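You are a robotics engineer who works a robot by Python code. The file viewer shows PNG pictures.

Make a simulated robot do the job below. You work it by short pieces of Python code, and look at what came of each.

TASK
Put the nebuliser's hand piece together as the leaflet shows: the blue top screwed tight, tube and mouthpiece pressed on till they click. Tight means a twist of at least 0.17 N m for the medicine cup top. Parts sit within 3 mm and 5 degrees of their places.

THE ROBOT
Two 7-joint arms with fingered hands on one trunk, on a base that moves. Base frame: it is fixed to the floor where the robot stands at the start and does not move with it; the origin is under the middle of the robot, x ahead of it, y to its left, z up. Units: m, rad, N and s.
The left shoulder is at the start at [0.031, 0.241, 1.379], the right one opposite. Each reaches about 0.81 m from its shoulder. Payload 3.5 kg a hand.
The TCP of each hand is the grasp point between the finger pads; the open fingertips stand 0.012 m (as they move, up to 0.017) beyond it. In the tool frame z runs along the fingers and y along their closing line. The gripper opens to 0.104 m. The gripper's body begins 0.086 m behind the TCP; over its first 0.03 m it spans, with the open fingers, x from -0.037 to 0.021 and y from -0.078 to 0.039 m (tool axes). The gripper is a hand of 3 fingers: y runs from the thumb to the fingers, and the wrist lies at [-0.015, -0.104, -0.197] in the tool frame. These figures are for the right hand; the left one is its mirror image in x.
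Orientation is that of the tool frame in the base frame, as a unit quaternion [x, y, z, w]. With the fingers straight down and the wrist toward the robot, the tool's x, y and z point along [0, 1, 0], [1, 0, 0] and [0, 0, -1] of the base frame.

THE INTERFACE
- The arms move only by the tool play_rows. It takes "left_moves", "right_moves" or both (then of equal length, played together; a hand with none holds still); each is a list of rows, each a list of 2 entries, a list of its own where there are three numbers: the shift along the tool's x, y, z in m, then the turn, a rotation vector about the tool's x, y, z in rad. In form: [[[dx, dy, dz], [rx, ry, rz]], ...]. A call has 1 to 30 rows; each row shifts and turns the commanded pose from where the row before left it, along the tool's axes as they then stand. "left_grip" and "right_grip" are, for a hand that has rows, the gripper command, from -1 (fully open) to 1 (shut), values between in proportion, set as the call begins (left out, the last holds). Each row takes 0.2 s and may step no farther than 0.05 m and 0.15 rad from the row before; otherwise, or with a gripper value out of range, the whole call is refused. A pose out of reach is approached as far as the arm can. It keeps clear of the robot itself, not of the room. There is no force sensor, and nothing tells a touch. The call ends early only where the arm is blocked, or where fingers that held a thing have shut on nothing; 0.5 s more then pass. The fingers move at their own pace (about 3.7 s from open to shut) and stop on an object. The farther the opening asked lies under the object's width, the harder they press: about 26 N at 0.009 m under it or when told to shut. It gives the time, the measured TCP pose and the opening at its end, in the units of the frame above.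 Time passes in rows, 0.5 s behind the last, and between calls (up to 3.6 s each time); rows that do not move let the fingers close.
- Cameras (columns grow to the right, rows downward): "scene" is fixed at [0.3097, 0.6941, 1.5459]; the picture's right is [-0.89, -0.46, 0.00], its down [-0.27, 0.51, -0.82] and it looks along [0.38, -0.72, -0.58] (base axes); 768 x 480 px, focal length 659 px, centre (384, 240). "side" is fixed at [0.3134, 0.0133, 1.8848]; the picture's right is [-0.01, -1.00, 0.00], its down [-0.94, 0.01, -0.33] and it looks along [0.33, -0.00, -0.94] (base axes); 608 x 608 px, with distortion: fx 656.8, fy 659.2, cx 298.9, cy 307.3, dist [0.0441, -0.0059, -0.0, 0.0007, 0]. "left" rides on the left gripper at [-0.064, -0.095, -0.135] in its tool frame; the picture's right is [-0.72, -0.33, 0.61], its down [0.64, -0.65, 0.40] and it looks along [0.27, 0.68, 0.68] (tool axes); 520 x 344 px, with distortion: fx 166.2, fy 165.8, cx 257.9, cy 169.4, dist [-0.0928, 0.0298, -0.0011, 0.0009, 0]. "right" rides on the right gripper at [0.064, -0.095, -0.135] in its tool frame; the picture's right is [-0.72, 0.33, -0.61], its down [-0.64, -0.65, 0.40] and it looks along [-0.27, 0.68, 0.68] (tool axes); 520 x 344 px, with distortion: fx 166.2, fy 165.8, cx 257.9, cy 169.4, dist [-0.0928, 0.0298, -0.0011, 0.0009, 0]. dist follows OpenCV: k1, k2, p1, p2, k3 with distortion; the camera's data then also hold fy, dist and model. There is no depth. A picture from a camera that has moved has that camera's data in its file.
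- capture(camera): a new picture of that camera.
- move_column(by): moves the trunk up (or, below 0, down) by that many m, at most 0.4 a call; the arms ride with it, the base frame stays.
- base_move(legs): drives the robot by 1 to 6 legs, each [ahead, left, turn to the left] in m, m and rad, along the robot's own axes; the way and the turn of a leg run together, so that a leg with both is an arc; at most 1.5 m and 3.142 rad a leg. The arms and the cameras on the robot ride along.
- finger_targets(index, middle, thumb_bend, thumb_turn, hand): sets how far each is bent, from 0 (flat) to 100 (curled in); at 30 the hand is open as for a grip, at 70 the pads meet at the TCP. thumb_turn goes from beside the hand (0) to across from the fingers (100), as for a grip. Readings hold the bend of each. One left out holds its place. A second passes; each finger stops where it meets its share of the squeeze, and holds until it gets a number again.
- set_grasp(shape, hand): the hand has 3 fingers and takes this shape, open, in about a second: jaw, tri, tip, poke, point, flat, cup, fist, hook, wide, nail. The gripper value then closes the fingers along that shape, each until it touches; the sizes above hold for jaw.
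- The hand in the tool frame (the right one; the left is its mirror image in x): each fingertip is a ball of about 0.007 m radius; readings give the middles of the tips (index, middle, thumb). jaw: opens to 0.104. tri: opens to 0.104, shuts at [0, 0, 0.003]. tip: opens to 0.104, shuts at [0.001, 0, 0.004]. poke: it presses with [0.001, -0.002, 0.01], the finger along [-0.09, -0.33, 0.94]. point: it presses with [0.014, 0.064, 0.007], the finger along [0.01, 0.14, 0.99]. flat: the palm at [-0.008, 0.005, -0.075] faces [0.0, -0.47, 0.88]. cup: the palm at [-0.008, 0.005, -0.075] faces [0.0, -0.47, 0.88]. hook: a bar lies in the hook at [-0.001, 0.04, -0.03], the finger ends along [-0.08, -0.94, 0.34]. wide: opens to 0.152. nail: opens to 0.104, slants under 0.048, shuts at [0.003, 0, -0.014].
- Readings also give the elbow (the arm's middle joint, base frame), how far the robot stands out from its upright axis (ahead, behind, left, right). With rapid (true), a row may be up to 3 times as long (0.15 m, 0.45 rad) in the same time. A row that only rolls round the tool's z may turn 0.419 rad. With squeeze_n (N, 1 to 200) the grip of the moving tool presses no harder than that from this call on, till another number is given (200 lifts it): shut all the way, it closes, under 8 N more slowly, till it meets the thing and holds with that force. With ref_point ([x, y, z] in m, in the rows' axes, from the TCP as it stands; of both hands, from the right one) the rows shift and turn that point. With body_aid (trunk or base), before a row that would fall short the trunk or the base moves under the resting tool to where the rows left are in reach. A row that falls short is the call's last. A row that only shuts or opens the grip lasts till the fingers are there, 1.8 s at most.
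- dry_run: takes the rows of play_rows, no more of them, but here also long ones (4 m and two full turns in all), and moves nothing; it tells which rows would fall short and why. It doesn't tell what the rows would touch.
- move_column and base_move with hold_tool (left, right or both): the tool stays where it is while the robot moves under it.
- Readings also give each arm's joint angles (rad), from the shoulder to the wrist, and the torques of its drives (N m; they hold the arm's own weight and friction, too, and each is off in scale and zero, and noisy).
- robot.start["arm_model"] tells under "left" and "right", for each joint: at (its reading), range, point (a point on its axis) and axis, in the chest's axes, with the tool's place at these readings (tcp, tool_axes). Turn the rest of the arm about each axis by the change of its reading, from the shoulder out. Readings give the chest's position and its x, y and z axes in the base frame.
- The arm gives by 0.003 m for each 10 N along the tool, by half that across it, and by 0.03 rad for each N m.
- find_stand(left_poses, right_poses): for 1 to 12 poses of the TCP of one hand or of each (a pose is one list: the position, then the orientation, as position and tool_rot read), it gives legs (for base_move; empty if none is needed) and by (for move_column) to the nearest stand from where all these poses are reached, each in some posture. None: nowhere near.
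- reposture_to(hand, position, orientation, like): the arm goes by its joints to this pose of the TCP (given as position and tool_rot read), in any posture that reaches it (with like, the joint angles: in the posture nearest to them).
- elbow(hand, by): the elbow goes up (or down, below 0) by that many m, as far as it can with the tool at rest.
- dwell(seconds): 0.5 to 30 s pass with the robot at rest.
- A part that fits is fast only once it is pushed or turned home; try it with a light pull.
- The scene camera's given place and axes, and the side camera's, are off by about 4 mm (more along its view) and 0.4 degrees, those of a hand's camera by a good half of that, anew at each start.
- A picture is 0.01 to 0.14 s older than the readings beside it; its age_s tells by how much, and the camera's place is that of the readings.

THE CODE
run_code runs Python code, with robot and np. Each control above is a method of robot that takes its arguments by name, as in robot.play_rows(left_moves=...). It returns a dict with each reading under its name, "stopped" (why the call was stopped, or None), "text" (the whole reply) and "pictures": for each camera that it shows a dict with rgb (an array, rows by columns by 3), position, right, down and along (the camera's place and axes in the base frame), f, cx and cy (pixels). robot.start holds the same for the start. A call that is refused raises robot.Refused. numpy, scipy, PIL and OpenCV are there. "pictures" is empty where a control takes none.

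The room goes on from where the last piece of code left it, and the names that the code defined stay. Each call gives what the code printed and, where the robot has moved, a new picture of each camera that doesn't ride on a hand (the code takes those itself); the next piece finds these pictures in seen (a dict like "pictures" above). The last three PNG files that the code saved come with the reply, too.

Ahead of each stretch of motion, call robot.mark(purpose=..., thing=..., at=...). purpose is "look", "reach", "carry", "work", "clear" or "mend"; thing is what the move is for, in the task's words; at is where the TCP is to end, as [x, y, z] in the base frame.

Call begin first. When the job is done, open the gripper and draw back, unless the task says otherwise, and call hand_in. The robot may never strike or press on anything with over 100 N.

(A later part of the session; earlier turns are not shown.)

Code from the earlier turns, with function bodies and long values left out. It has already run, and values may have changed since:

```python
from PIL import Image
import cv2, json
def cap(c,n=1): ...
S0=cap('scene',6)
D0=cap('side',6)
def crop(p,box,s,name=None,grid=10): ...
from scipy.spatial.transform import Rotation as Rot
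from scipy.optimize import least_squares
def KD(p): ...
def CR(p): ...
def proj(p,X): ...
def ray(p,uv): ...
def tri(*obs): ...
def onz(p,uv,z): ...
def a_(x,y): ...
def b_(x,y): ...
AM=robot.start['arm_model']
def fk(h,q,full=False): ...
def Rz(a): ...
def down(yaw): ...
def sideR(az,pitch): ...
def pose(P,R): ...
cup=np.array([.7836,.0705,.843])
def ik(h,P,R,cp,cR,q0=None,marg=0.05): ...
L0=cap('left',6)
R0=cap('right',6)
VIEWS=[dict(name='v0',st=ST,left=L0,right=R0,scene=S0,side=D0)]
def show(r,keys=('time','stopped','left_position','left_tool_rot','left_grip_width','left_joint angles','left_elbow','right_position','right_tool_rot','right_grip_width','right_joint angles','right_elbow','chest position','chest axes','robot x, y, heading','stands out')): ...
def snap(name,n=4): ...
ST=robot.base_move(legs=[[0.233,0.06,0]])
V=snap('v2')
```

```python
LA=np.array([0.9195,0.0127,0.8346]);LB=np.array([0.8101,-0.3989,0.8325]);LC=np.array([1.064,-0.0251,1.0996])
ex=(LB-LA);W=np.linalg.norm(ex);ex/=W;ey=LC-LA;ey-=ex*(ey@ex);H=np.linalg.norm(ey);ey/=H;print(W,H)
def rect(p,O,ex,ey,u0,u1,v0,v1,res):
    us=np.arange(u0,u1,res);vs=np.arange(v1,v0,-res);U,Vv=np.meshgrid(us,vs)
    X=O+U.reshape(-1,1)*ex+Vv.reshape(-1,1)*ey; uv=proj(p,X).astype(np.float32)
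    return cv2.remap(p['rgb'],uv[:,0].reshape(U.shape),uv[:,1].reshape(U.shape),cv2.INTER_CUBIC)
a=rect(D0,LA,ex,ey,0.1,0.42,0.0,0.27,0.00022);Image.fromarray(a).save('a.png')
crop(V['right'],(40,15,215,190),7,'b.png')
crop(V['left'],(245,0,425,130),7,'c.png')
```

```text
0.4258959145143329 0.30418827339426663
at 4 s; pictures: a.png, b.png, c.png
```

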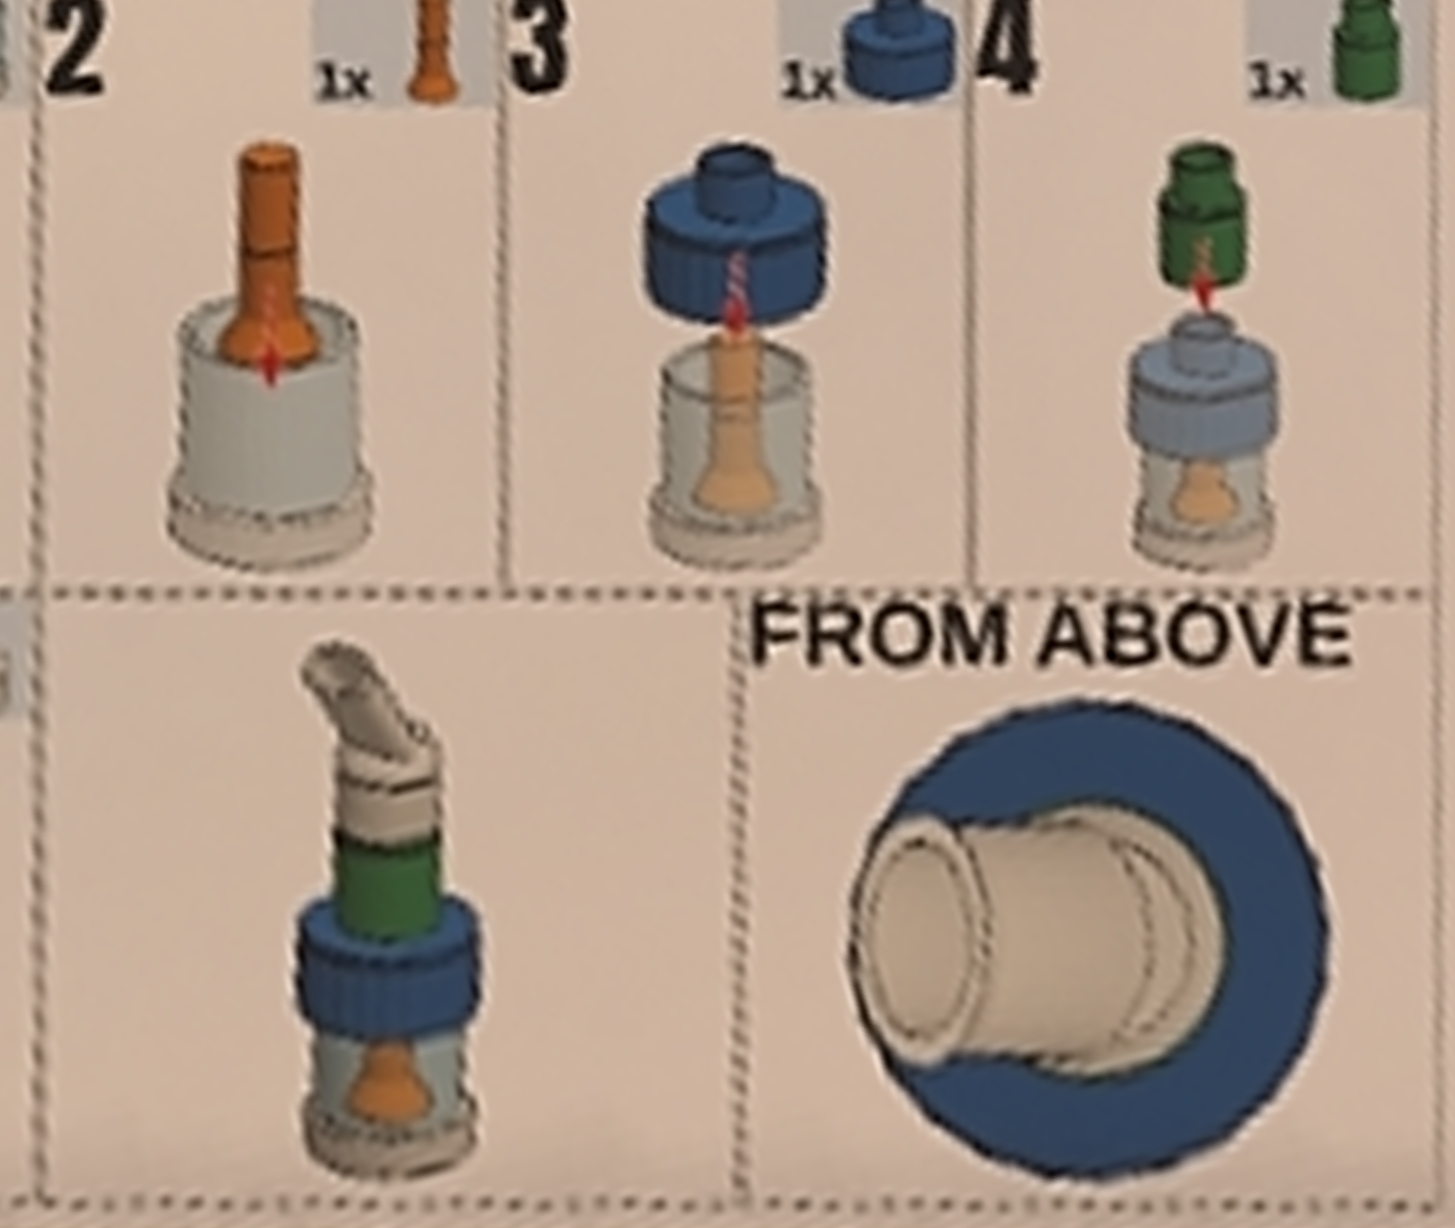

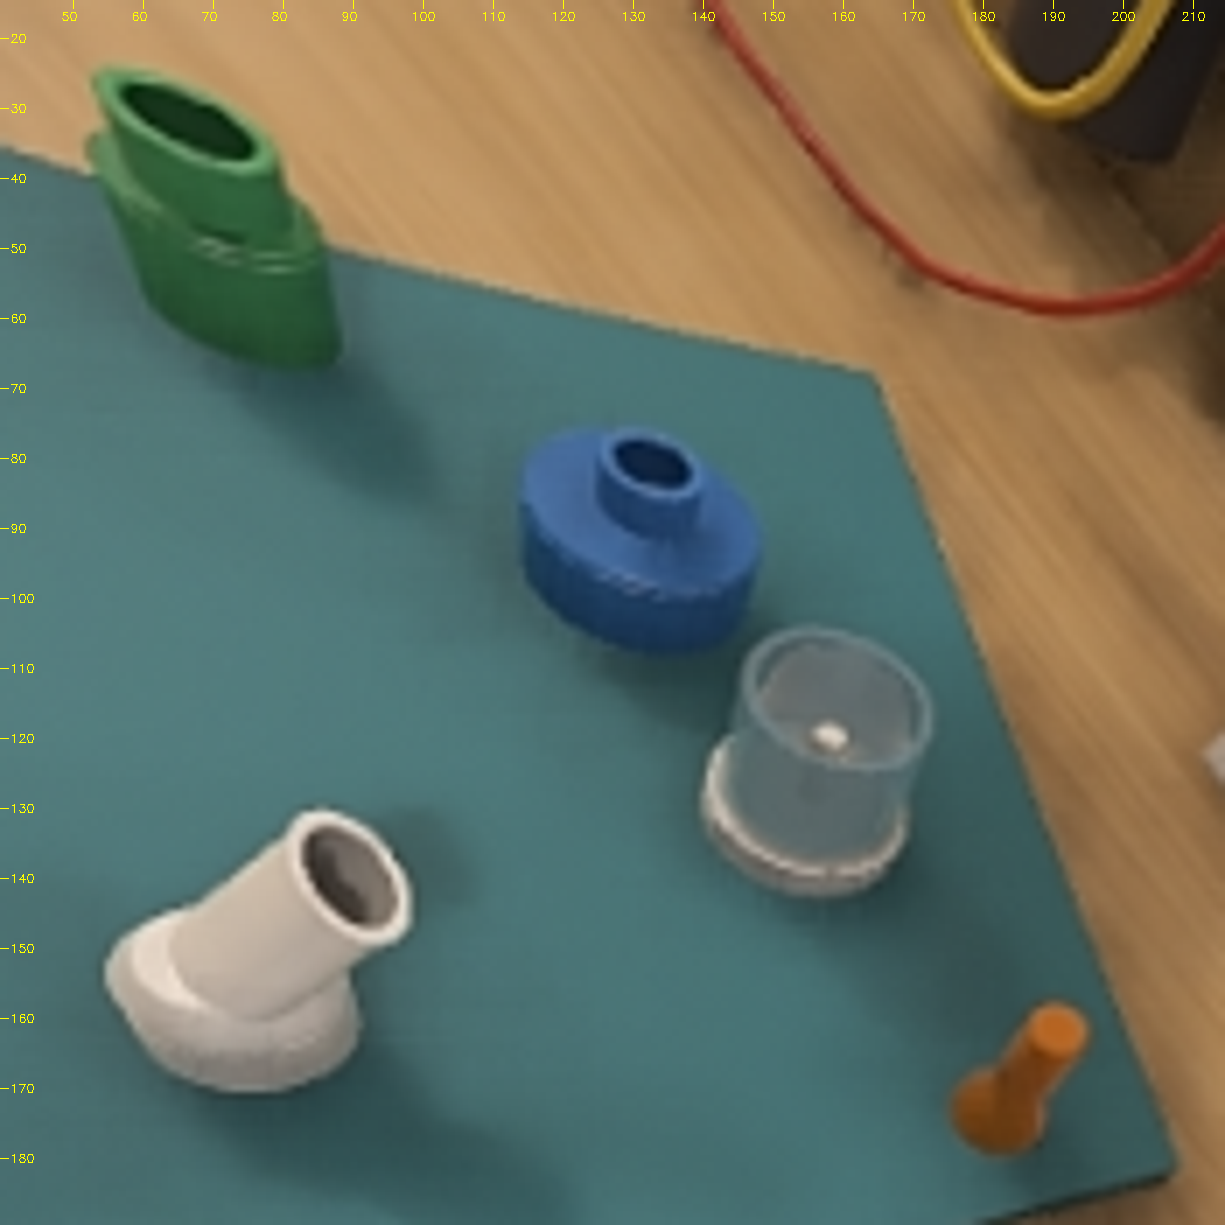

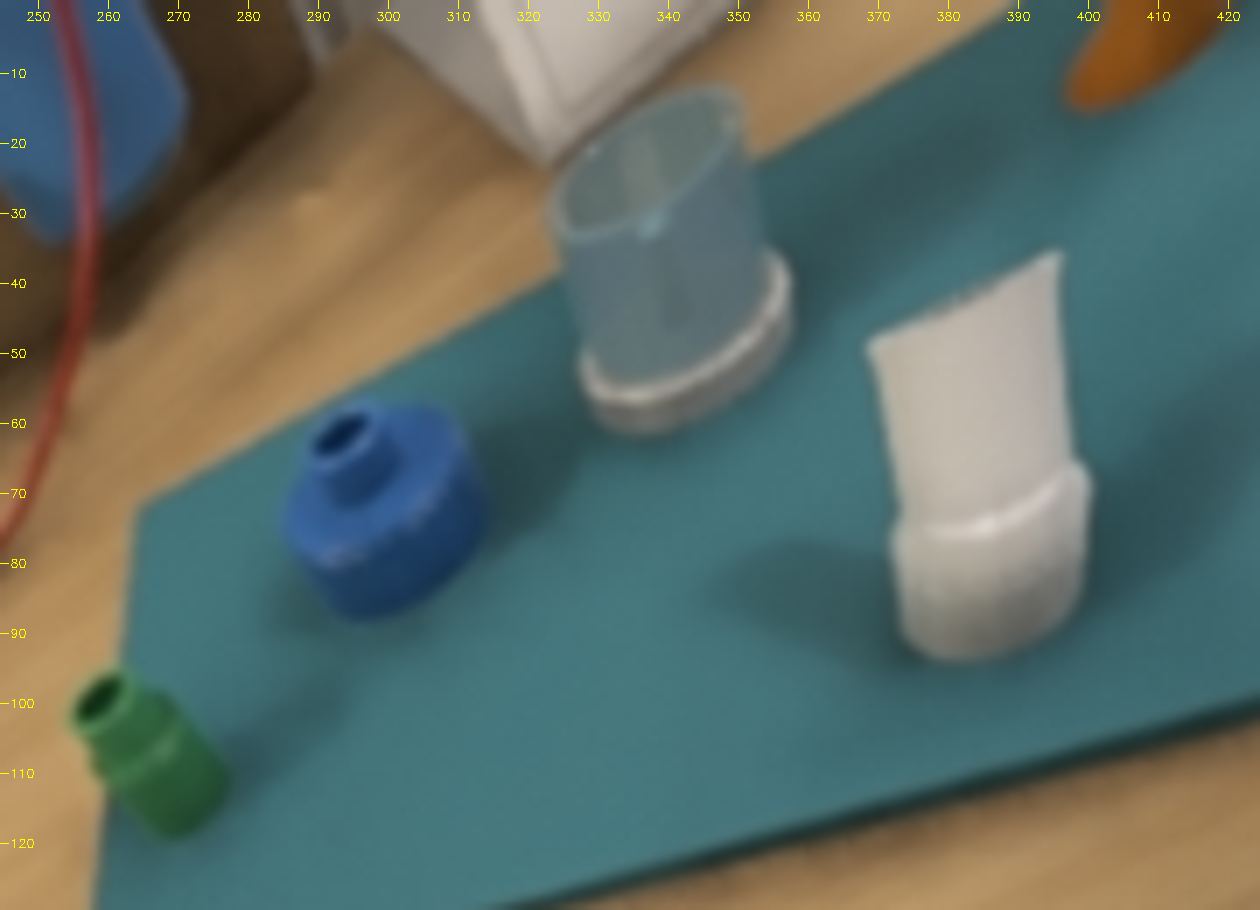

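```python
from scipy.spatial.transform import Slerp
from scipy.interpolate import PchipInterpolator
def cur(h,st=None):
    st=st or ST; return np.array(st[h+'_position'],float),Rot.from_quat(st[h+'_tool_rot']).as_matrix()
def path(start,wps,n=None,v=0.035,w=0.11,ease=True):
    Ps=np.array([start[0]]+[np.array(p,float) for p,_ in wps]); Rs=Rot.from_matrix([start[1]]+[r for _,r in wps])
    seg=np.array([max(np.linalg.norm(Ps[i+1]-Ps[i])/v,(Rs[i].inv()*Rs[i+1]).magnitude()/w,1e-3) for i in range(len(wps))])
    s=np.r_[0,np.cumsum(seg)]
    if n is None: n=max(1,int(np.ceil(s[-1]*(1.3 if ease else 1))))
    u=np.arange(1,n+1)/n
    if ease: u=0.45*u+0.55*(3*u*u-2*u**3)
    u=np.clip(u*s[-1],0,s[-1])
    return list(zip(PchipInterpolator(s,Ps)(u),Slerp(s,Rs)(u).as_matrix()))
def rows(start,ps):
    P,R=start;o=[]
    for p,r in ps:
        o.append([list(map(float,R.T@(p-P))),list(map(float,Rot.from_matrix(R.T@r).as_rotvec()))]);P,R=p,r
    return o
def gv(w): return float(np.clip(1-2*w/0.104,-1,1))
CMD={}
def plan(left=None,right=None,n=None,frm='meas',**kw):
    W={h:w for h,w in (('left',left),('right',right)) if w}
    S={h:(CMD[h] if frm=='cmd' and h in CMD else cur(h)) for h in W}
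    if n is None: n=max(len(path(S[h],W[h],**kw)) for h in W)
    return {h+'_moves':rows(S[h],path(S[h],W[h],n=n,**kw)) for h in W},W
LOG=[]
def rep(h):
    P,R=cur(h); s=f"{h}: P {P} w {ST[h+'_grip_width']} bend {ST[h+'_bend']}"
    if h in CMD: s+=f"\n   err mm {((P-CMD[h][0])*1000).round(1)} deg {np.degrees(Rot.from_matrix(R@CMD[h][1].T).as_rotvec()).round(2)}"
    print(s,'\n   q',ST[h+'_joint angles'],'tau',ST[h+'_joint torques'],'\n   tips',ST[h+'_fingertips'],'elbow',ST[h+'_elbow'])
def go(left=None,right=None,n=None,frm='cmd',dry=False,extra={},quiet=False,**kw):
    global ST
    a,W=plan(left,right,n,frm,**kw)
    if dry: print(len(list(a.values())[0]),'rows;',robot.dry_run(**a)['text']); return
    ST=robot.play_rows(**a,**extra); LOG.append({k:v for k,v in ST.items() if k!='pictures'})
    for h in W: CMD[h]=(np.array(W[h][-1][0],float),W[h][-1][1])
    if not quiet or ST['stopped']:
        print('t',ST['time'],'stopped',ST['stopped'])
        for h in W: rep(h)
tgt=[([0.748,-0.026,0.945],down(15))]
go(right=tgt,dry=True)
robot.mark(purpose='reach',thing='orange insert',at=tgt[0][0])
go(right=tgt,n=7,extra=dict(right_grip=gv(0.042)))
print(ST['text'])
V=snap('v3')
crop(V['right'],(0,0,520,344),2.5,'b.png',50)
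```

```text
5 rows; every row is in reach
right fingertips at the last pose, as now bent (base frame): [[0.802, -0.006, 0.942], [0.808, -0.022, 0.941], [0.691, -0.042, 0.943]]
t 6.3 stopped None
right: P [ 0.7488 -0.0262  0.9452] w 0.0397 bend [54.0, 54.0, 56.0, 100.0]
   err mm [ 0.8 -0.2  0.2] deg [-0.27  0.21  0.11] 
   q [0.764, 0.274, -0.674, 1.869, 0.349, -1.614, 0.517] tau [10.03, -0.49, 2.59, 4.11, -0.29, 0.37, -0.05] 
   tips [[0.0062, 0.0262, 0.0041], [-0.0108, 0.0285, 0.0036], [-0.0008, -0.0275, 0.0031]] elbow [0.4835, -0.2453, 1.0088]
time: 6.3
left_position: [0.5955, 0.3058, 0.9363]
left_tool_rot: [0.707, 0.707, -0.027, -0.027]
left_grip_width: 0.1036
left_shape: jaw
left_bend: [30.0, 30.0, 30.0, 97.0]
left_fingertips: [[-0.0057, 0.058, 0.0026], [0.0111, 0.0591, 0.0046], [-0.0004, -0.0585, 0.0023]]
left_joint angles: [0.143, 0.426, -0.087, 2.512, 0.332, -1.89, 0.414]
left_joint torques: [5.55, 3.68, 1.4, 2.59, -0.11, 0.61, 0.04]
left_elbow: [0.3256, 0.4238, 0.9484]
right_position: [0.7488, -0.0262, 0.9452]
right_tool_rot: [0.608, 0.794, -0.003, 0.0]
right_grip_width: 0.0397
right_shape: jaw
right_bend: [54.0, 54.0, 56.0, 100.0]
right_fingertips: [[0.0062, 0.0262, 0.0041], [-0.0108, 0.0285, 0.0036], [-0.0008, -0.0275, 0.0031]]
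right_joint angles: [0.764, 0.274, -0.674, 1.869, 0.349, -1.614, 0.517]
right_joint torques: [10.03, -0.49, 2.59, 4.11, -0.29, 0.37, -0.05]
right_elbow: [0.4835, -0.2453, 1.0088]
right joints allow a turn about the tool's z of: [1.047, -2.443]
trunk travel left (down, up): [-0.323, 0.431]
robot x, y, heading: [0.2308, 0.0567, -0.003]
stands out: [0.586, 0.24, 0.427, 0.372]
chest position: [0.268, 0.0581, 1.2293]
chest axes: [[0.994, -0.001, -0.1093], [0.001, 1.0, 0.0], [0.1093, -0.0001, 0.994]]
at 6 s; pictures: scene, side, b.png
```

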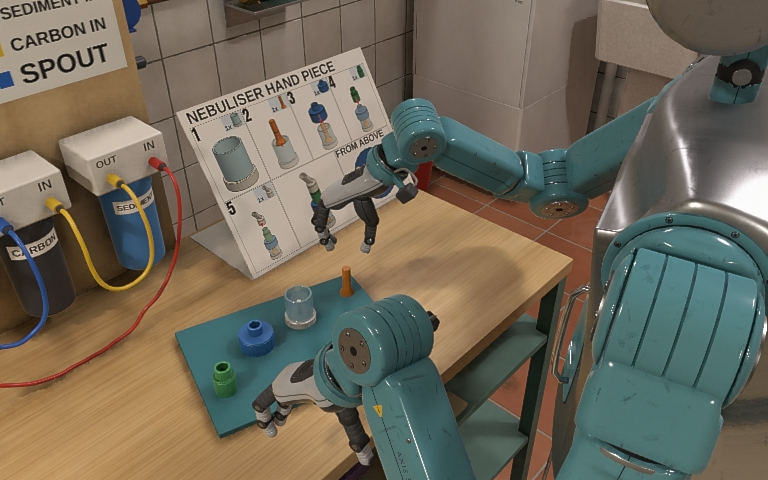

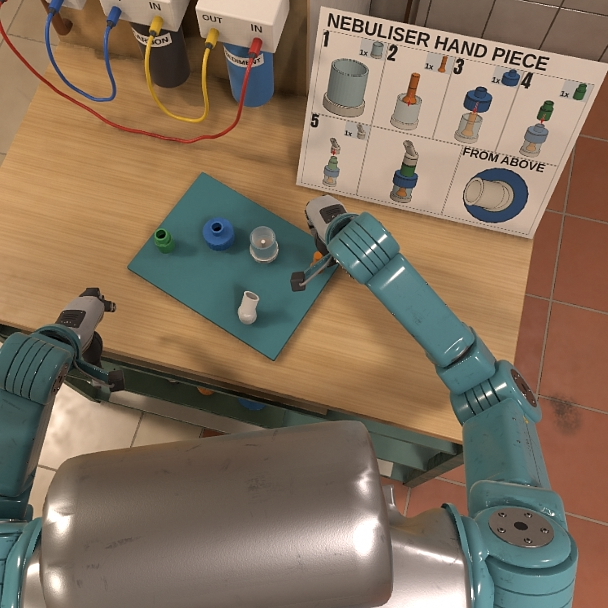

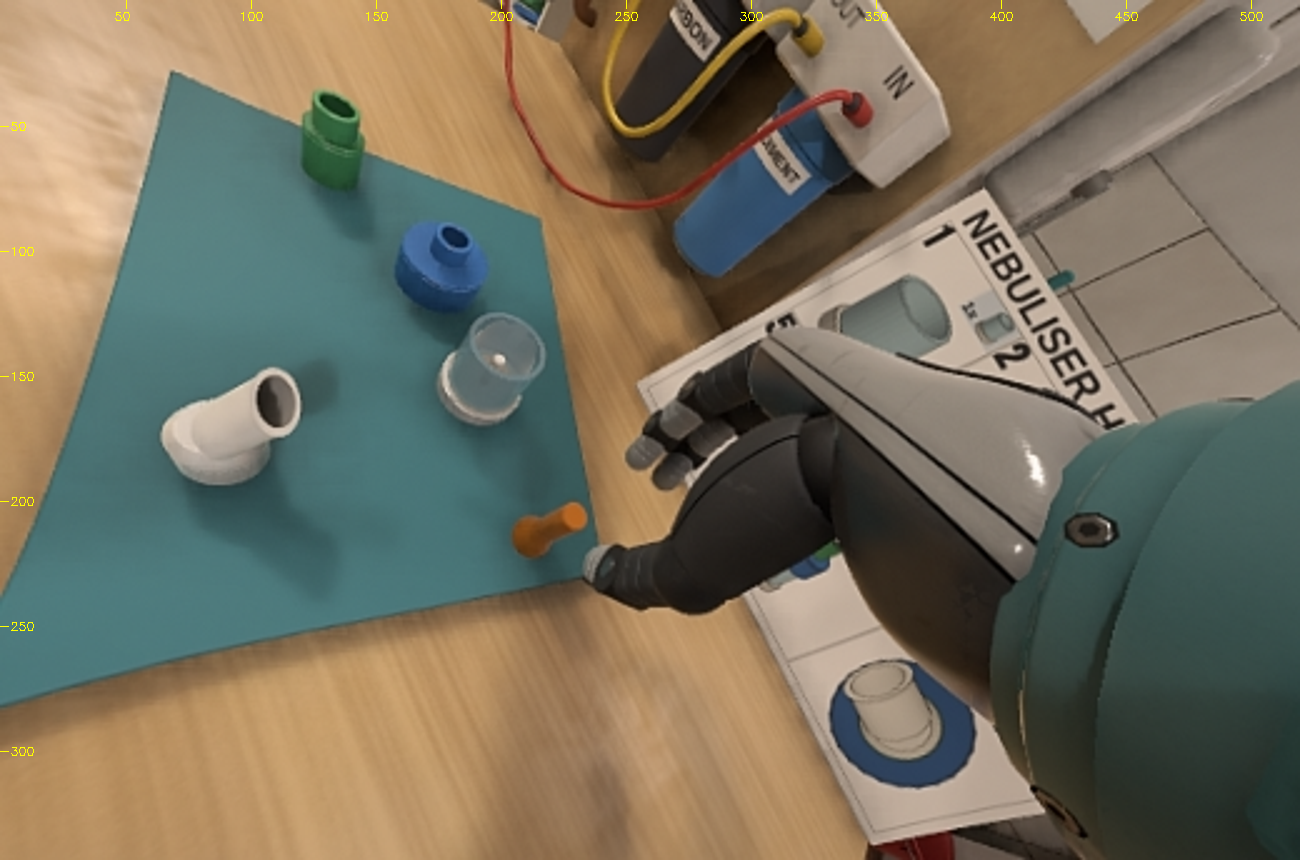

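```python
from scipy.ndimage import map_coordinates
PT={'green':np.array([0.7939,0.2403,0.8926]),'blue':np.array([0.8086,0.1486,0.8887]),'rim':np.array([0.7836,0.0703,0.8988]),'pin':np.array([0.7833,0.0709,0.8854]),'orange':np.array([0.752,-0.0203,0.8971]),'mouth':np.array([0.6807,0.0872,0.9013]),
'm0':np.array([0.9403,0.1825,0.842]),'m1':np.array([0.7717,-0.068,0.842]),'m2':np.array([0.5917,0.0505,0.843]),'m3':np.array([0.757,0.3015,0.843]),'LA':LA,'LC':LC}
def tiles(ps,pts,name,half=12,s=5):
    rowsI=[]
    for lab,p in ps:
        r=[]
        for k,X in pts.items():
            uv=proj(p,X)[0]
            M=np.array([[1/s,0,uv[0]-half],[0,1/s,uv[1]-half]])
            t=cv2.warpAffine(p['rgb'],M,(2*half*s,2*half*s),flags=cv2.INTER_CUBIC|cv2.WARP_INVERSE_MAP)
            cv2.drawMarker(t,(half*s,half*s),(255,0,0),cv2.MARKER_CROSS,7,1); cv2.putText(t,lab+' '+k,(2,10),0,.35,(255,255,0),1); r.append(t)
        rowsI.append(np.hstack(r))
    Image.fromarray(np.vstack(rowsI)).save(name)
IM=[('scene','v0',S0),('side','v0',D0)]+[('left',v['name'],v['left']) for v in VIEWS[:3]]+[('right',v['name'],v['right']) for v in VIEWS[:4]]
tiles([(c[0]+n,p) for c,n,p in IM],PT,'a.png')
```

```text
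at 6 s; pictures: a.png
```

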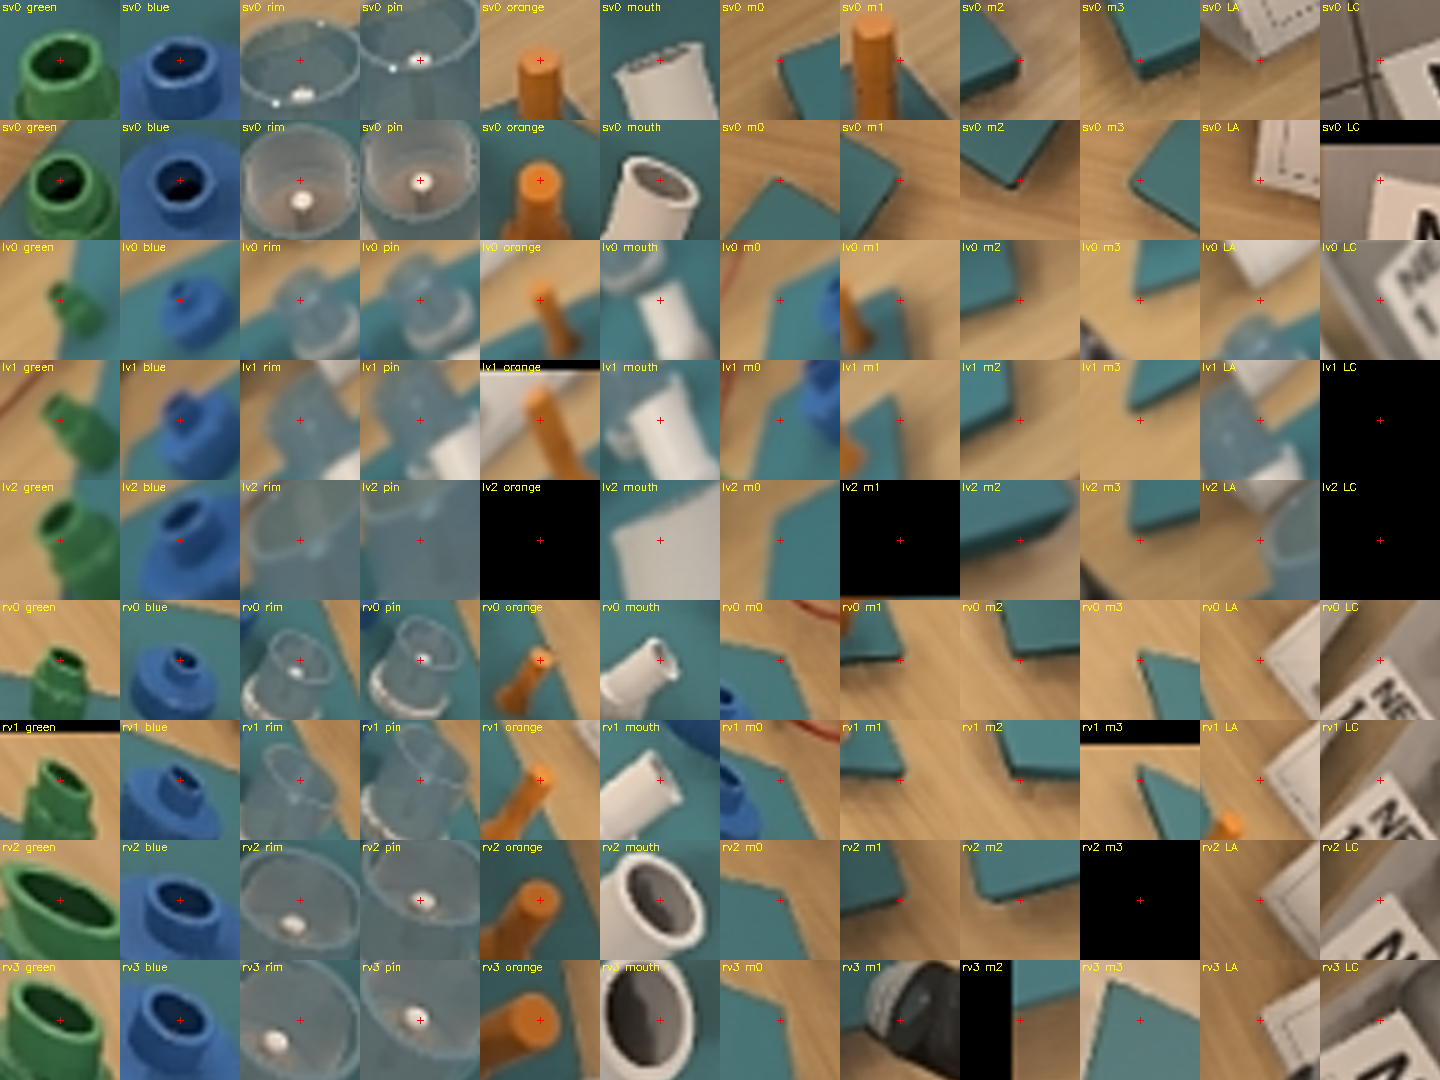

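```python
man=[dict(green=(60,60),blue=(179,60),rim=(300,61),pin=(419,59),orange=(540,61),mouth=(658,59),m0=(779,62),m2=(1020,60),m3=(1138,66),LA=(1259,59)),
dict(green=(60,180),blue=(180,181),rim=(300,180),pin=(421,181),orange=(540,181),mouth=(660,181),m0=(780,178),m1=(896,177),m2=(1012,186),m3=(1130,185),LA=(1254,184)),
dict(green=(57,288),blue=(178,285),orange=(541,286),m0=(777,290),m1=(898,286),m2=(1014,300),m3=(1135,294),LA=(1256,288)),
dict(green=(50,400),blue=(173,392),orange=(535,394),m0=(771,401),m1=(895,394),m2=(1012,408),m3=(1128,410),LA=(1250,395)),
dict(green=(57,521),blue=(178,516),rim=(305,524),pin=(433,512),m0=(777,519),m2=(1072,502),m3=(1130,528),LA=(1256,512)),
dict(green=(67,657),blue=(184,658),rim=(303,656),pin=(423,658),orange=(542,657),mouth=(665,657),m0=(781,657),m1=(901,655),m2=(1015,654),m3=(1142,652),LA=(1263,658)),
dict(green=(66,775),blue=(184,775),rim=(301,771),orange=(543,772),mouth=(666,775),m0=(782,774),m1=(902,772),m2=(1014,775),m3=(1140,766),LA=(1263,776)),
dict(green=(62,894),blue=(183,896),rim=(301,899),pin=(422,900),orange=(540,900),mouth=(660,900),m0=(782,893),m1=(902,892),m2=(986,897),LA=(1264,897)),
dict(green=(59,1015),blue=(178,1016),rim=(294,1018),pin=(415,1017),orange=(534,1019),mouth=(647,1025),m0=(781,1008),m3=(1110,981),LA=(1267,1012))]
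keys=list(PT)
OBS=[]
for j,m in enumerate(man):
    for k,(x,y) in m.items():
        i=keys.index(k); OBS.append((j,k,proj(IM[j][2],PT[k])[0]+np.array([x-60-120*i,y-60-120*j])/5,0.6 if k[0] in 'mL' else 0.35))
CAL={c:np.zeros(6) for c in ('scene','side','left','right')}
def orth(M):
    u,_,vt=np.linalg.svd(M);return u@vt
def adj(p,d,e=None):
    R=orth(CR(p)).T; q=dict(p); pos=p['position']+R@d[:3]; R2=R@Rot.from_rotvec(d[3:]).as_matrix()
    if e is not None: pos=pos+e[:3]; R2=Rot.from_rotvec(e[3:]).as_matrix()@R2
    q['position']=pos;q['right'],q['down'],q['along']=R2.T;return q
SIG={'scene':np.r_[.003,.003,.006,[.005]*3],'side':np.r_[.003,.003,.006,[.005]*3],'left':np.r_[.0016,.0016,.003,[.003]*3],'right':np.r_[.0016,.0016,.003,[.003]*3]}
ES=np.r_[[.0003]*3,[.001]*3]
def BA(IM,OBS,PT):
    ks=sorted({o[1] for o in OBS}); cs=list(CAL); hv=[j for j in range(len(IM)) if IM[j][0] in('left','right')]
    def un(x):
        cal={c:x[6*i:6*i+6]*SIG[c] for i,c in enumerate(cs)}; E={j:x[24+6*i:30+6*i]*ES for i,j in enumerate(hv)}; o=24+6*len(hv)
        return cal,E,{k:PT[k]+x[o+3*i:o+3*i+3]*.001 for i,k in enumerate(ks)},o
    byj={j:[o for o in OBS if o[0]==j] for j in range(len(IM))}
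    def f(x):
        cal,E,pt,o=un(x); r=[x[:o]]
        for j,ob in byj.items():
            if not ob: continue
            p=adj(IM[j][2],cal[IM[j][0]],E.get(j)); r.append(((proj(p,[pt[b[1]] for b in ob])-np.array([b[2] for b in ob]))/np.array([b[3] for b in ob])[:,None]).ravel())
        return np.concatenate(r)
    s=least_squares(f,np.zeros(24+6*len(hv)+3*len(ks)),loss='soft_l1',f_scale=2); cal,E,pt,o=un(s.x)
    sd=np.sqrt(np.diag(np.linalg.inv(s.jac.T@s.jac)))
    print('rms',np.sqrt(np.mean(s.fun[o:]**2)))
    for c in cs: print(c,cal[c][:3]*1000,np.degrees(cal[c][3:]))
    for i,k in enumerate(ks):
        if not k.startswith('_'): print(k,pt[k],sd[o+3*i:o+3*i+3].round(1))
    return cal,E,pt
CAL,E,pt=BA(IM,OBS,PT)
for j in E: print(j,E[j][:3]*1000,np.degrees(E[j][3:]))
def C(v,c): return adj(v[c],CAL[c])
def tipsW(h,st=None):
    st=st or ST;P,R=cur(h,st);return P+np.array(st[h+'_fingertips'])@R.T
def circ(c,r,n=(0,0,1),N=48):
    n=np.array(n,float);n/=np.linalg.norm(n);a=np.cross(n,[0,1,0.01]);a/=np.linalg.norm(a);b=np.cross(n,a);t=np.linspace(0,2*np.pi,N,endpoint=False)
    return np.array(c)+r*(np.cos(t)[:,None]*a+np.sin(t)[:,None]*b)
def view(p,X,half,size=640,curves=(),balls=(),up=(0,0,1)):
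    # undistorted virtual pinhole aimed at X, +-half metres there
    z=np.array(X)-p['position'];D=np.linalg.norm(z);z/=D;x=np.cross(z,up);x/=np.linalg.norm(x);y=np.cross(z,x);f=size/2*D/half
    q=dict(position=p['position'],right=x,down=y,along=z,f=f,cx=size/2,cy=size/2)
    U,Vv=np.meshgrid(np.arange(size),np.arange(size));d=z+((U-size/2)/f).reshape(-1,1)*x+((Vv-size/2)/f).reshape(-1,1)*y
    uv=proj(p,p['position']+d).astype(np.float32);a=cv2.remap(p['rgb'],uv[:,0].reshape(size,size),uv[:,1].reshape(size,size),cv2.INTER_CUBIC)
    q['raw']=a.copy()
    for cv in list(curves)+[circ(b,.007,b-p['position'],24) for b in balls]:
        for u in proj(q,cv): cv2.circle(a,(int(round(u[0])),int(round(u[1]))),1,(255,0,0),-1)
    q['rgb']=a;return q
def save(name,*qs): Image.fromarray(np.hstack([q['rgb'] for q in qs])).save(name)
P,R=cur('right')
save('a.png',*[view(C(V,c),P-[0,0,.02],.06,balls=tipsW('right'),curves=[circ(pt['orange'],.007)]) for c in ('scene','right')])
P,R=cur('left')
save('b.png',*[view(C(V,c),P,.08,balls=tipsW('left')) for c in ('scene','left')])
```

```text
rms 1.0145401176522766
scene [ 1.5594 -1.0407  4.7834] [0.0982 0.1502 0.2583]
side [-0.0231  1.1217  4.1373] [-0.0059  0.0058  0.1271]
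left [0.6049 1.1372 1.2219] [-0.2969  0.1487 -0.0033]
right [ 1.5022  0.213  -2.6814] [-0.0782 -0.2014 -0.1099]
LA [0.9115 0.0135 0.8447] [2.4 1.5 2.5]
blue [0.8037 0.1465 0.8952] [1.8 1.3 2. ]
green [0.7896 0.2374 0.8988] [1.7 1.3 2. ]
m0 [0.9332 0.1807 0.8506] [2.3 1.5 2.4]
m1 [ 0.7674 -0.066   0.8503] [2.2 1.5 2.6]
m2 [0.5868 0.0526 0.8516] [1.5 1.3 2. ]
m3 [0.751  0.3009 0.8521] [1.7 1.4 2.1]
mouth [0.6767 0.0856 0.9067] [1.6 1.3 2. ]
orange [ 0.7468 -0.0198  0.9034] [1.8 1.3 2.1]
pin [0.778  0.0696 0.8914] [1.8 1.3 2. ]
rim [0.7791 0.0699 0.9035] [1.8 1.3 2.1]
2 [0.0339 0.0447 0.0098] [ 0.0066 -0.0073  0.0287]
3 [-0.06   -0.0098 -0.1226] [-0.0072  0.078   0.0134]
4 [-0.0006 -0.0224  0.0792] [-0.0029 -0.0307 -0.0321]
5 [-0.0474  0.0238 -0.0199] [0.0035 0.0123 0.0238]
6 [-0.0362 -0.0416  0.0101] [ 0.0182  0.0021 -0.0046]
7 [-0.0496  0.1849 -0.116 ] [0.004  0.0249 0.0116]
8 [ 0.1805 -0.1563  0.1732] [-0.0186 -0.0232 -0.0198]
at 6 s; pictures: a.png, b.png
```

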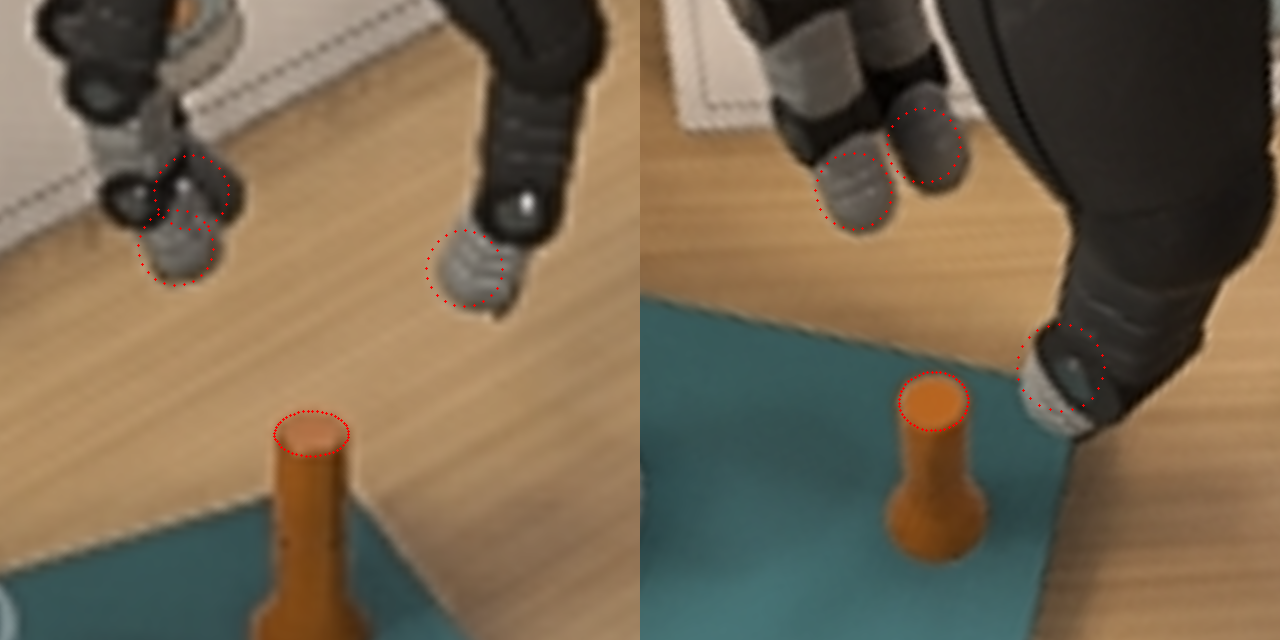

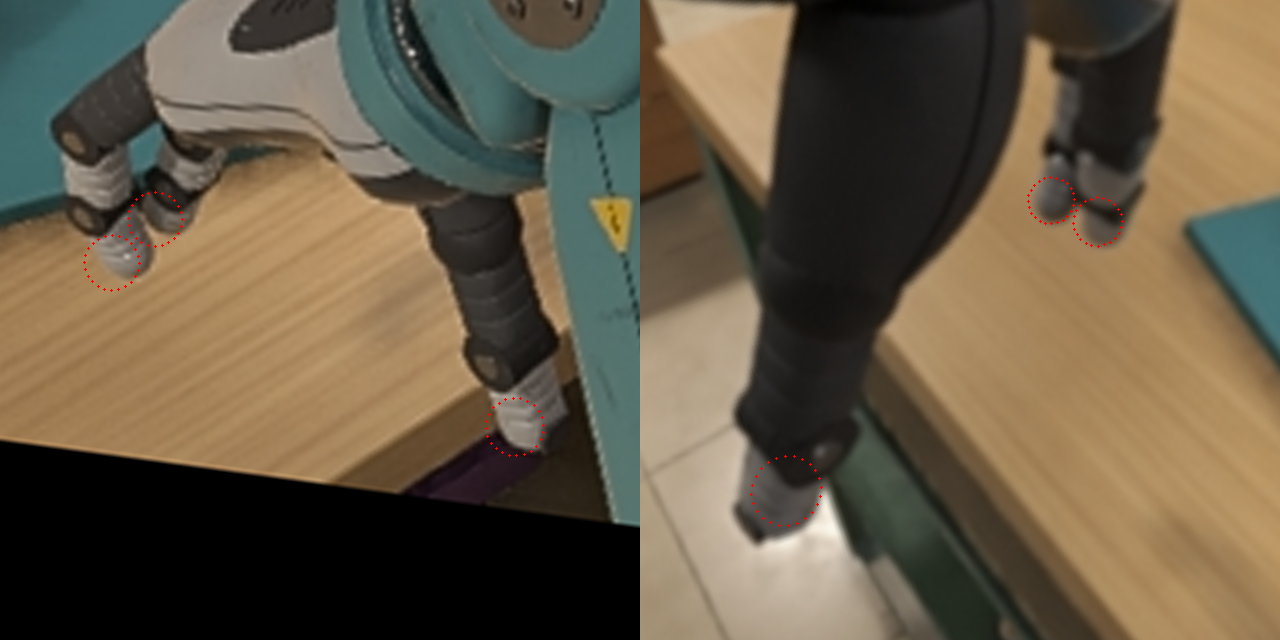

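```python
def back(q,p,uv): return proj(p,q['position']+ray(q,uv))[0]
KNOWN=[]
P,R=cur('right');T=tipsW('right')
IM.append(('scene','v3',V['scene']))
q=view(C(V,'scene'),P-[0,0,.02],.06)
KNOWN+=[(9,T[0],back(q,C(V,'scene'),(184,249)),.6),(9,T[1],back(q,C(V,'scene'),(204,192)),.8)]
q=view(C(V,'right'),P-[0,0,.02],.06)
KNOWN+=[(8,T[0],back(q,C(V,'right'),(218,195)),.6),(8,T[1],back(q,C(V,'right'),(289,153)),.7)]
P,R=cur('left');T=tipsW('left')
q=view(C(V,'left'),P,.08)
KNOWN+=[(4,T[0],back(q,C(V,'left'),(462,224)),.7),(4,T[1],back(q,C(V,'left'),(413,201)),.7)]
q=view(C(V,'scene'),P,.08)
KNOWN+=[(9,T[1],back(q,C(V,'scene'),(123,253)),1.5)]
def BA(IM,OBS,PT,KNOWN=()):
    ks=sorted({o[1] for o in OBS}); cs=list(CAL); hv=[j for j in range(len(IM)) if IM[j][0] in('left','right')]
    def un(x):
        cal={c:x[6*i:6*i+6]*SIG[c] for i,c in enumerate(cs)}; E={j:x[24+6*i:30+6*i]*ES for i,j in enumerate(hv)}; o=24+6*len(hv)
        return cal,E,{k:PT[k]+x[o+3*i:o+3*i+3]*.001 for i,k in enumerate(ks)},o
    byj={j:[o for o in list(OBS)+list(KNOWN) if o[0]==j] for j in range(len(IM))}
    def f(x):
        cal,E,pt,o=un(x); r=[x[:o]]
        for j,ob in byj.items():
            if not ob: continue
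            p=adj(IM[j][2],cal[IM[j][0]],E.get(j)); r.append(((proj(p,[pt[b[1]] if isinstance(b[1],str) else b[1] for b in ob])-np.array([b[2] for b in ob]))/np.array([b[3] for b in ob])[:,None]).ravel())
        r.append(np.array([pt['m%d'%i][2]-pt['m0'][2] for i in (1,2,3)])/.0003); r.append((pt['rim']-pt['pin'])[:2]/.0002)
        return np.concatenate(r)
    s=least_squares(f,np.zeros(24+6*len(hv)+3*len(ks)),loss='soft_l1',f_scale=2); cal,E,pt,o=un(s.x)
    sd=np.sqrt(np.diag(np.linalg.inv(s.jac.T@s.jac)))
    print('rms',np.sqrt(np.mean(s.fun[o:]**2)))
    for c in cs: print(c,cal[c][:3]*1000,np.degrees(cal[c][3:]))
    for i,k in enumerate(ks):
        if not k.startswith('_'): print(k,pt[k],sd[o+3*i:o+3*i+3].round(1))
    return cal,E,pt
CAL,E,pt=BA(IM,OBS,PT,KNOWN)
R=down(15); P=pt['orange']+[0,0,-.001]-R@np.array([-.0018,.001,0])
print(P)
assert np.linalg.norm(P-[.747,-.019,.902])<.004
robot.mark(purpose='reach',thing='orange insert',at=list(map(float,P)))
go(right=[(P,R)],n=4,extra=dict(right_grip=gv(0.028)))
V=snap('v4')
save('a.png',*[view(C(V,c),P-[0,0,.02],.05,balls=tipsW('right'),curves=[circ(pt['orange'],.007)]) for c in ('scene','right')])
```

```text
rms 1.0214501656301183
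scene [ 0.7357 -0.0633  1.696 ] [0.147  0.1196 0.2446]
side [-0.0783  0.899   2.928 ] [ 0.0361 -0.0334  0.0872]
left [-0.1342  1.9469  2.0243] [-0.2543  0.122  -0.0495]
right [ 1.4497 -0.811  -1.9994] [-0.0327 -0.199  -0.1518]
LA [0.9132 0.0145 0.8443] [1.6 0.9 1.5]
blue [0.8052 0.1477 0.8947] [1.  0.6 1. ]
green [0.791  0.2388 0.8982] [1.  0.6 1. ]
m0 [0.9345 0.182  0.8508] [1.4 0.8 1.1]
m1 [ 0.7683 -0.0651  0.8508] [1.3 0.9 1.1]
m2 [0.5879 0.0533 0.8508] [0.8 0.7 1.1]
m3 [0.7524 0.3026 0.8509] [1.  0.8 1.1]
mouth [0.6779 0.0865 0.9063] [0.9 0.7 1.2]
orange [ 0.7482 -0.019   0.9032] [0.9 0.6 1.1]
pin [0.7799 0.0706 0.8907] [0.9 0.5 1. ]
rim [0.78   0.0707 0.9037] [0.9 0.5 1.1]
[ 0.7467 -0.0176  0.9022]
t 7.6 stopped None
right: P [ 0.7457 -0.0173  0.9033] w 0.028 bend [59.0, 59.0, 59.0, 100.0]
   err mm [-1.   0.3  1.1] deg [-0.18  0.14  0.11] 
   q [0.695, 0.267, -0.714, 1.815, 0.286, -1.503, 0.525] tau [8.7, 0.05, 2.39, 4.93, -0.28, 0.32, -0.02] 
   tips [[0.0058, 0.0211, 0.0047], [-0.0108, 0.0218, 0.0046], [-0.0003, -0.0205, 0.0023]] elbow [0.4697, -0.245, 0.992]
at 8 s; pictures: scene, side, a.png
```

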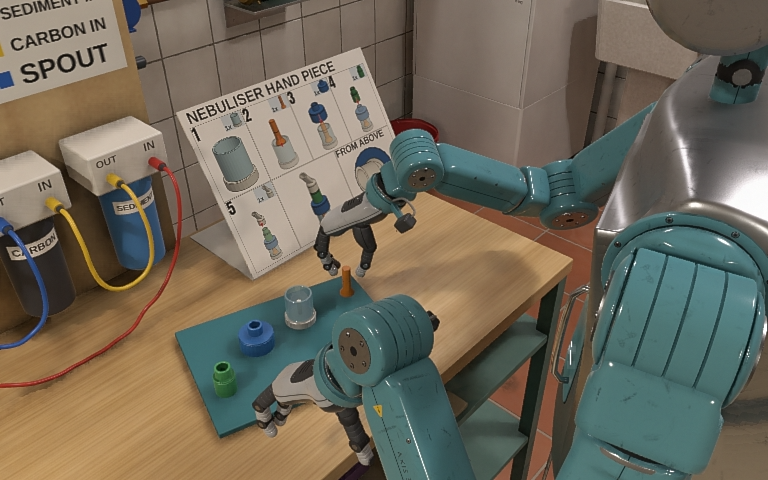

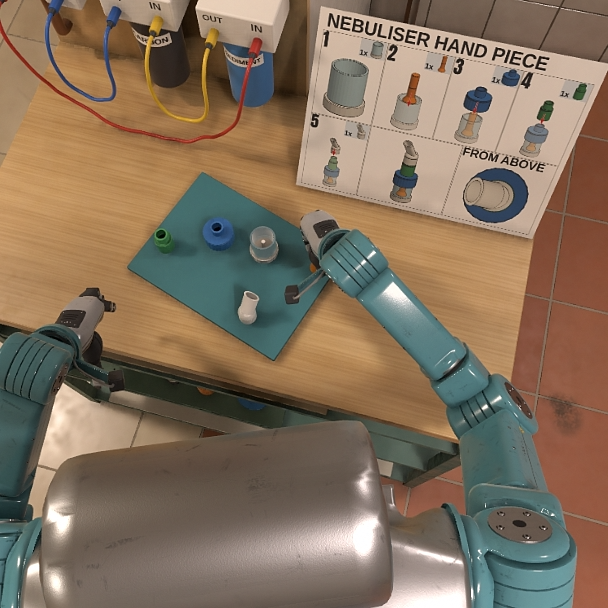

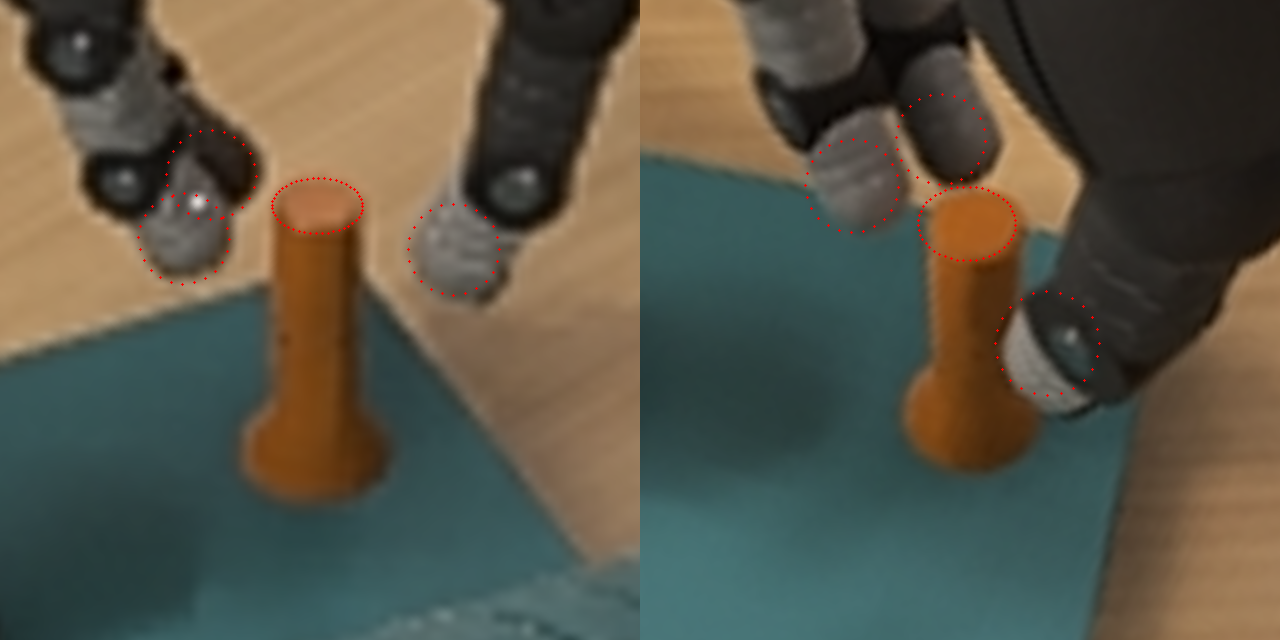

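```python
P=CMD['right'][0]+[0.0008,-0.0002,-0.0026]
robot.mark(purpose='reach',thing='orange insert',at=list(map(float,P)))
def play(extra={},quiet=False,**hs):
    # hs: hand -> list of absolute poses (one a row)
    global ST
    a={h+'_moves':rows(CMD.get(h,cur(h)),ps) for h,ps in hs.items()}
    ST=robot.play_rows(**a,**extra); LOG.append({k:v for k,v in ST.items() if k!='pictures'})
    for h,ps in hs.items(): CMD[h]=(np.array(ps[-1][0],float),ps[-1][1])
    if not quiet or ST['stopped']:
        print('t',ST['time'],'stopped',ST['stopped'])
        for h in hs: rep(h)
play(right=[(P,R)]*6,extra=dict(right_grip=1,squeeze_n=7))
V=snap('v5')
save('a.png',*[view(C(V,c),P-[0,0,.02],.05,balls=tipsW('right'),curves=[circ(pt['orange'],.007),circ(pt['orange']-[0,0,.0524],.012)]) for c in ('scene','right')])
```

```text
t 9.2 stopped None
right: P [ 0.747  -0.0183  0.9004] w 0.0055 bend [68.0, 68.0, 67.0, 100.0]
   err mm [-0.5 -0.5  0.8] deg [-0.18  0.14 -0.05] 
   q [0.693, 0.267, -0.714, 1.806, 0.284, -1.491, 0.524] tau [8.75, -0.1, 2.4, 4.54, -0.26, 0.23, -0.05] 
   tips [[0.0058, 0.0086, 0.0037], [-0.0108, 0.0082, 0.0039], [-0.0005, -0.0118, 0.003]] elbow [0.4666, -0.2455, 0.9932]
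at 9 s; pictures: scene, side, a.png
```

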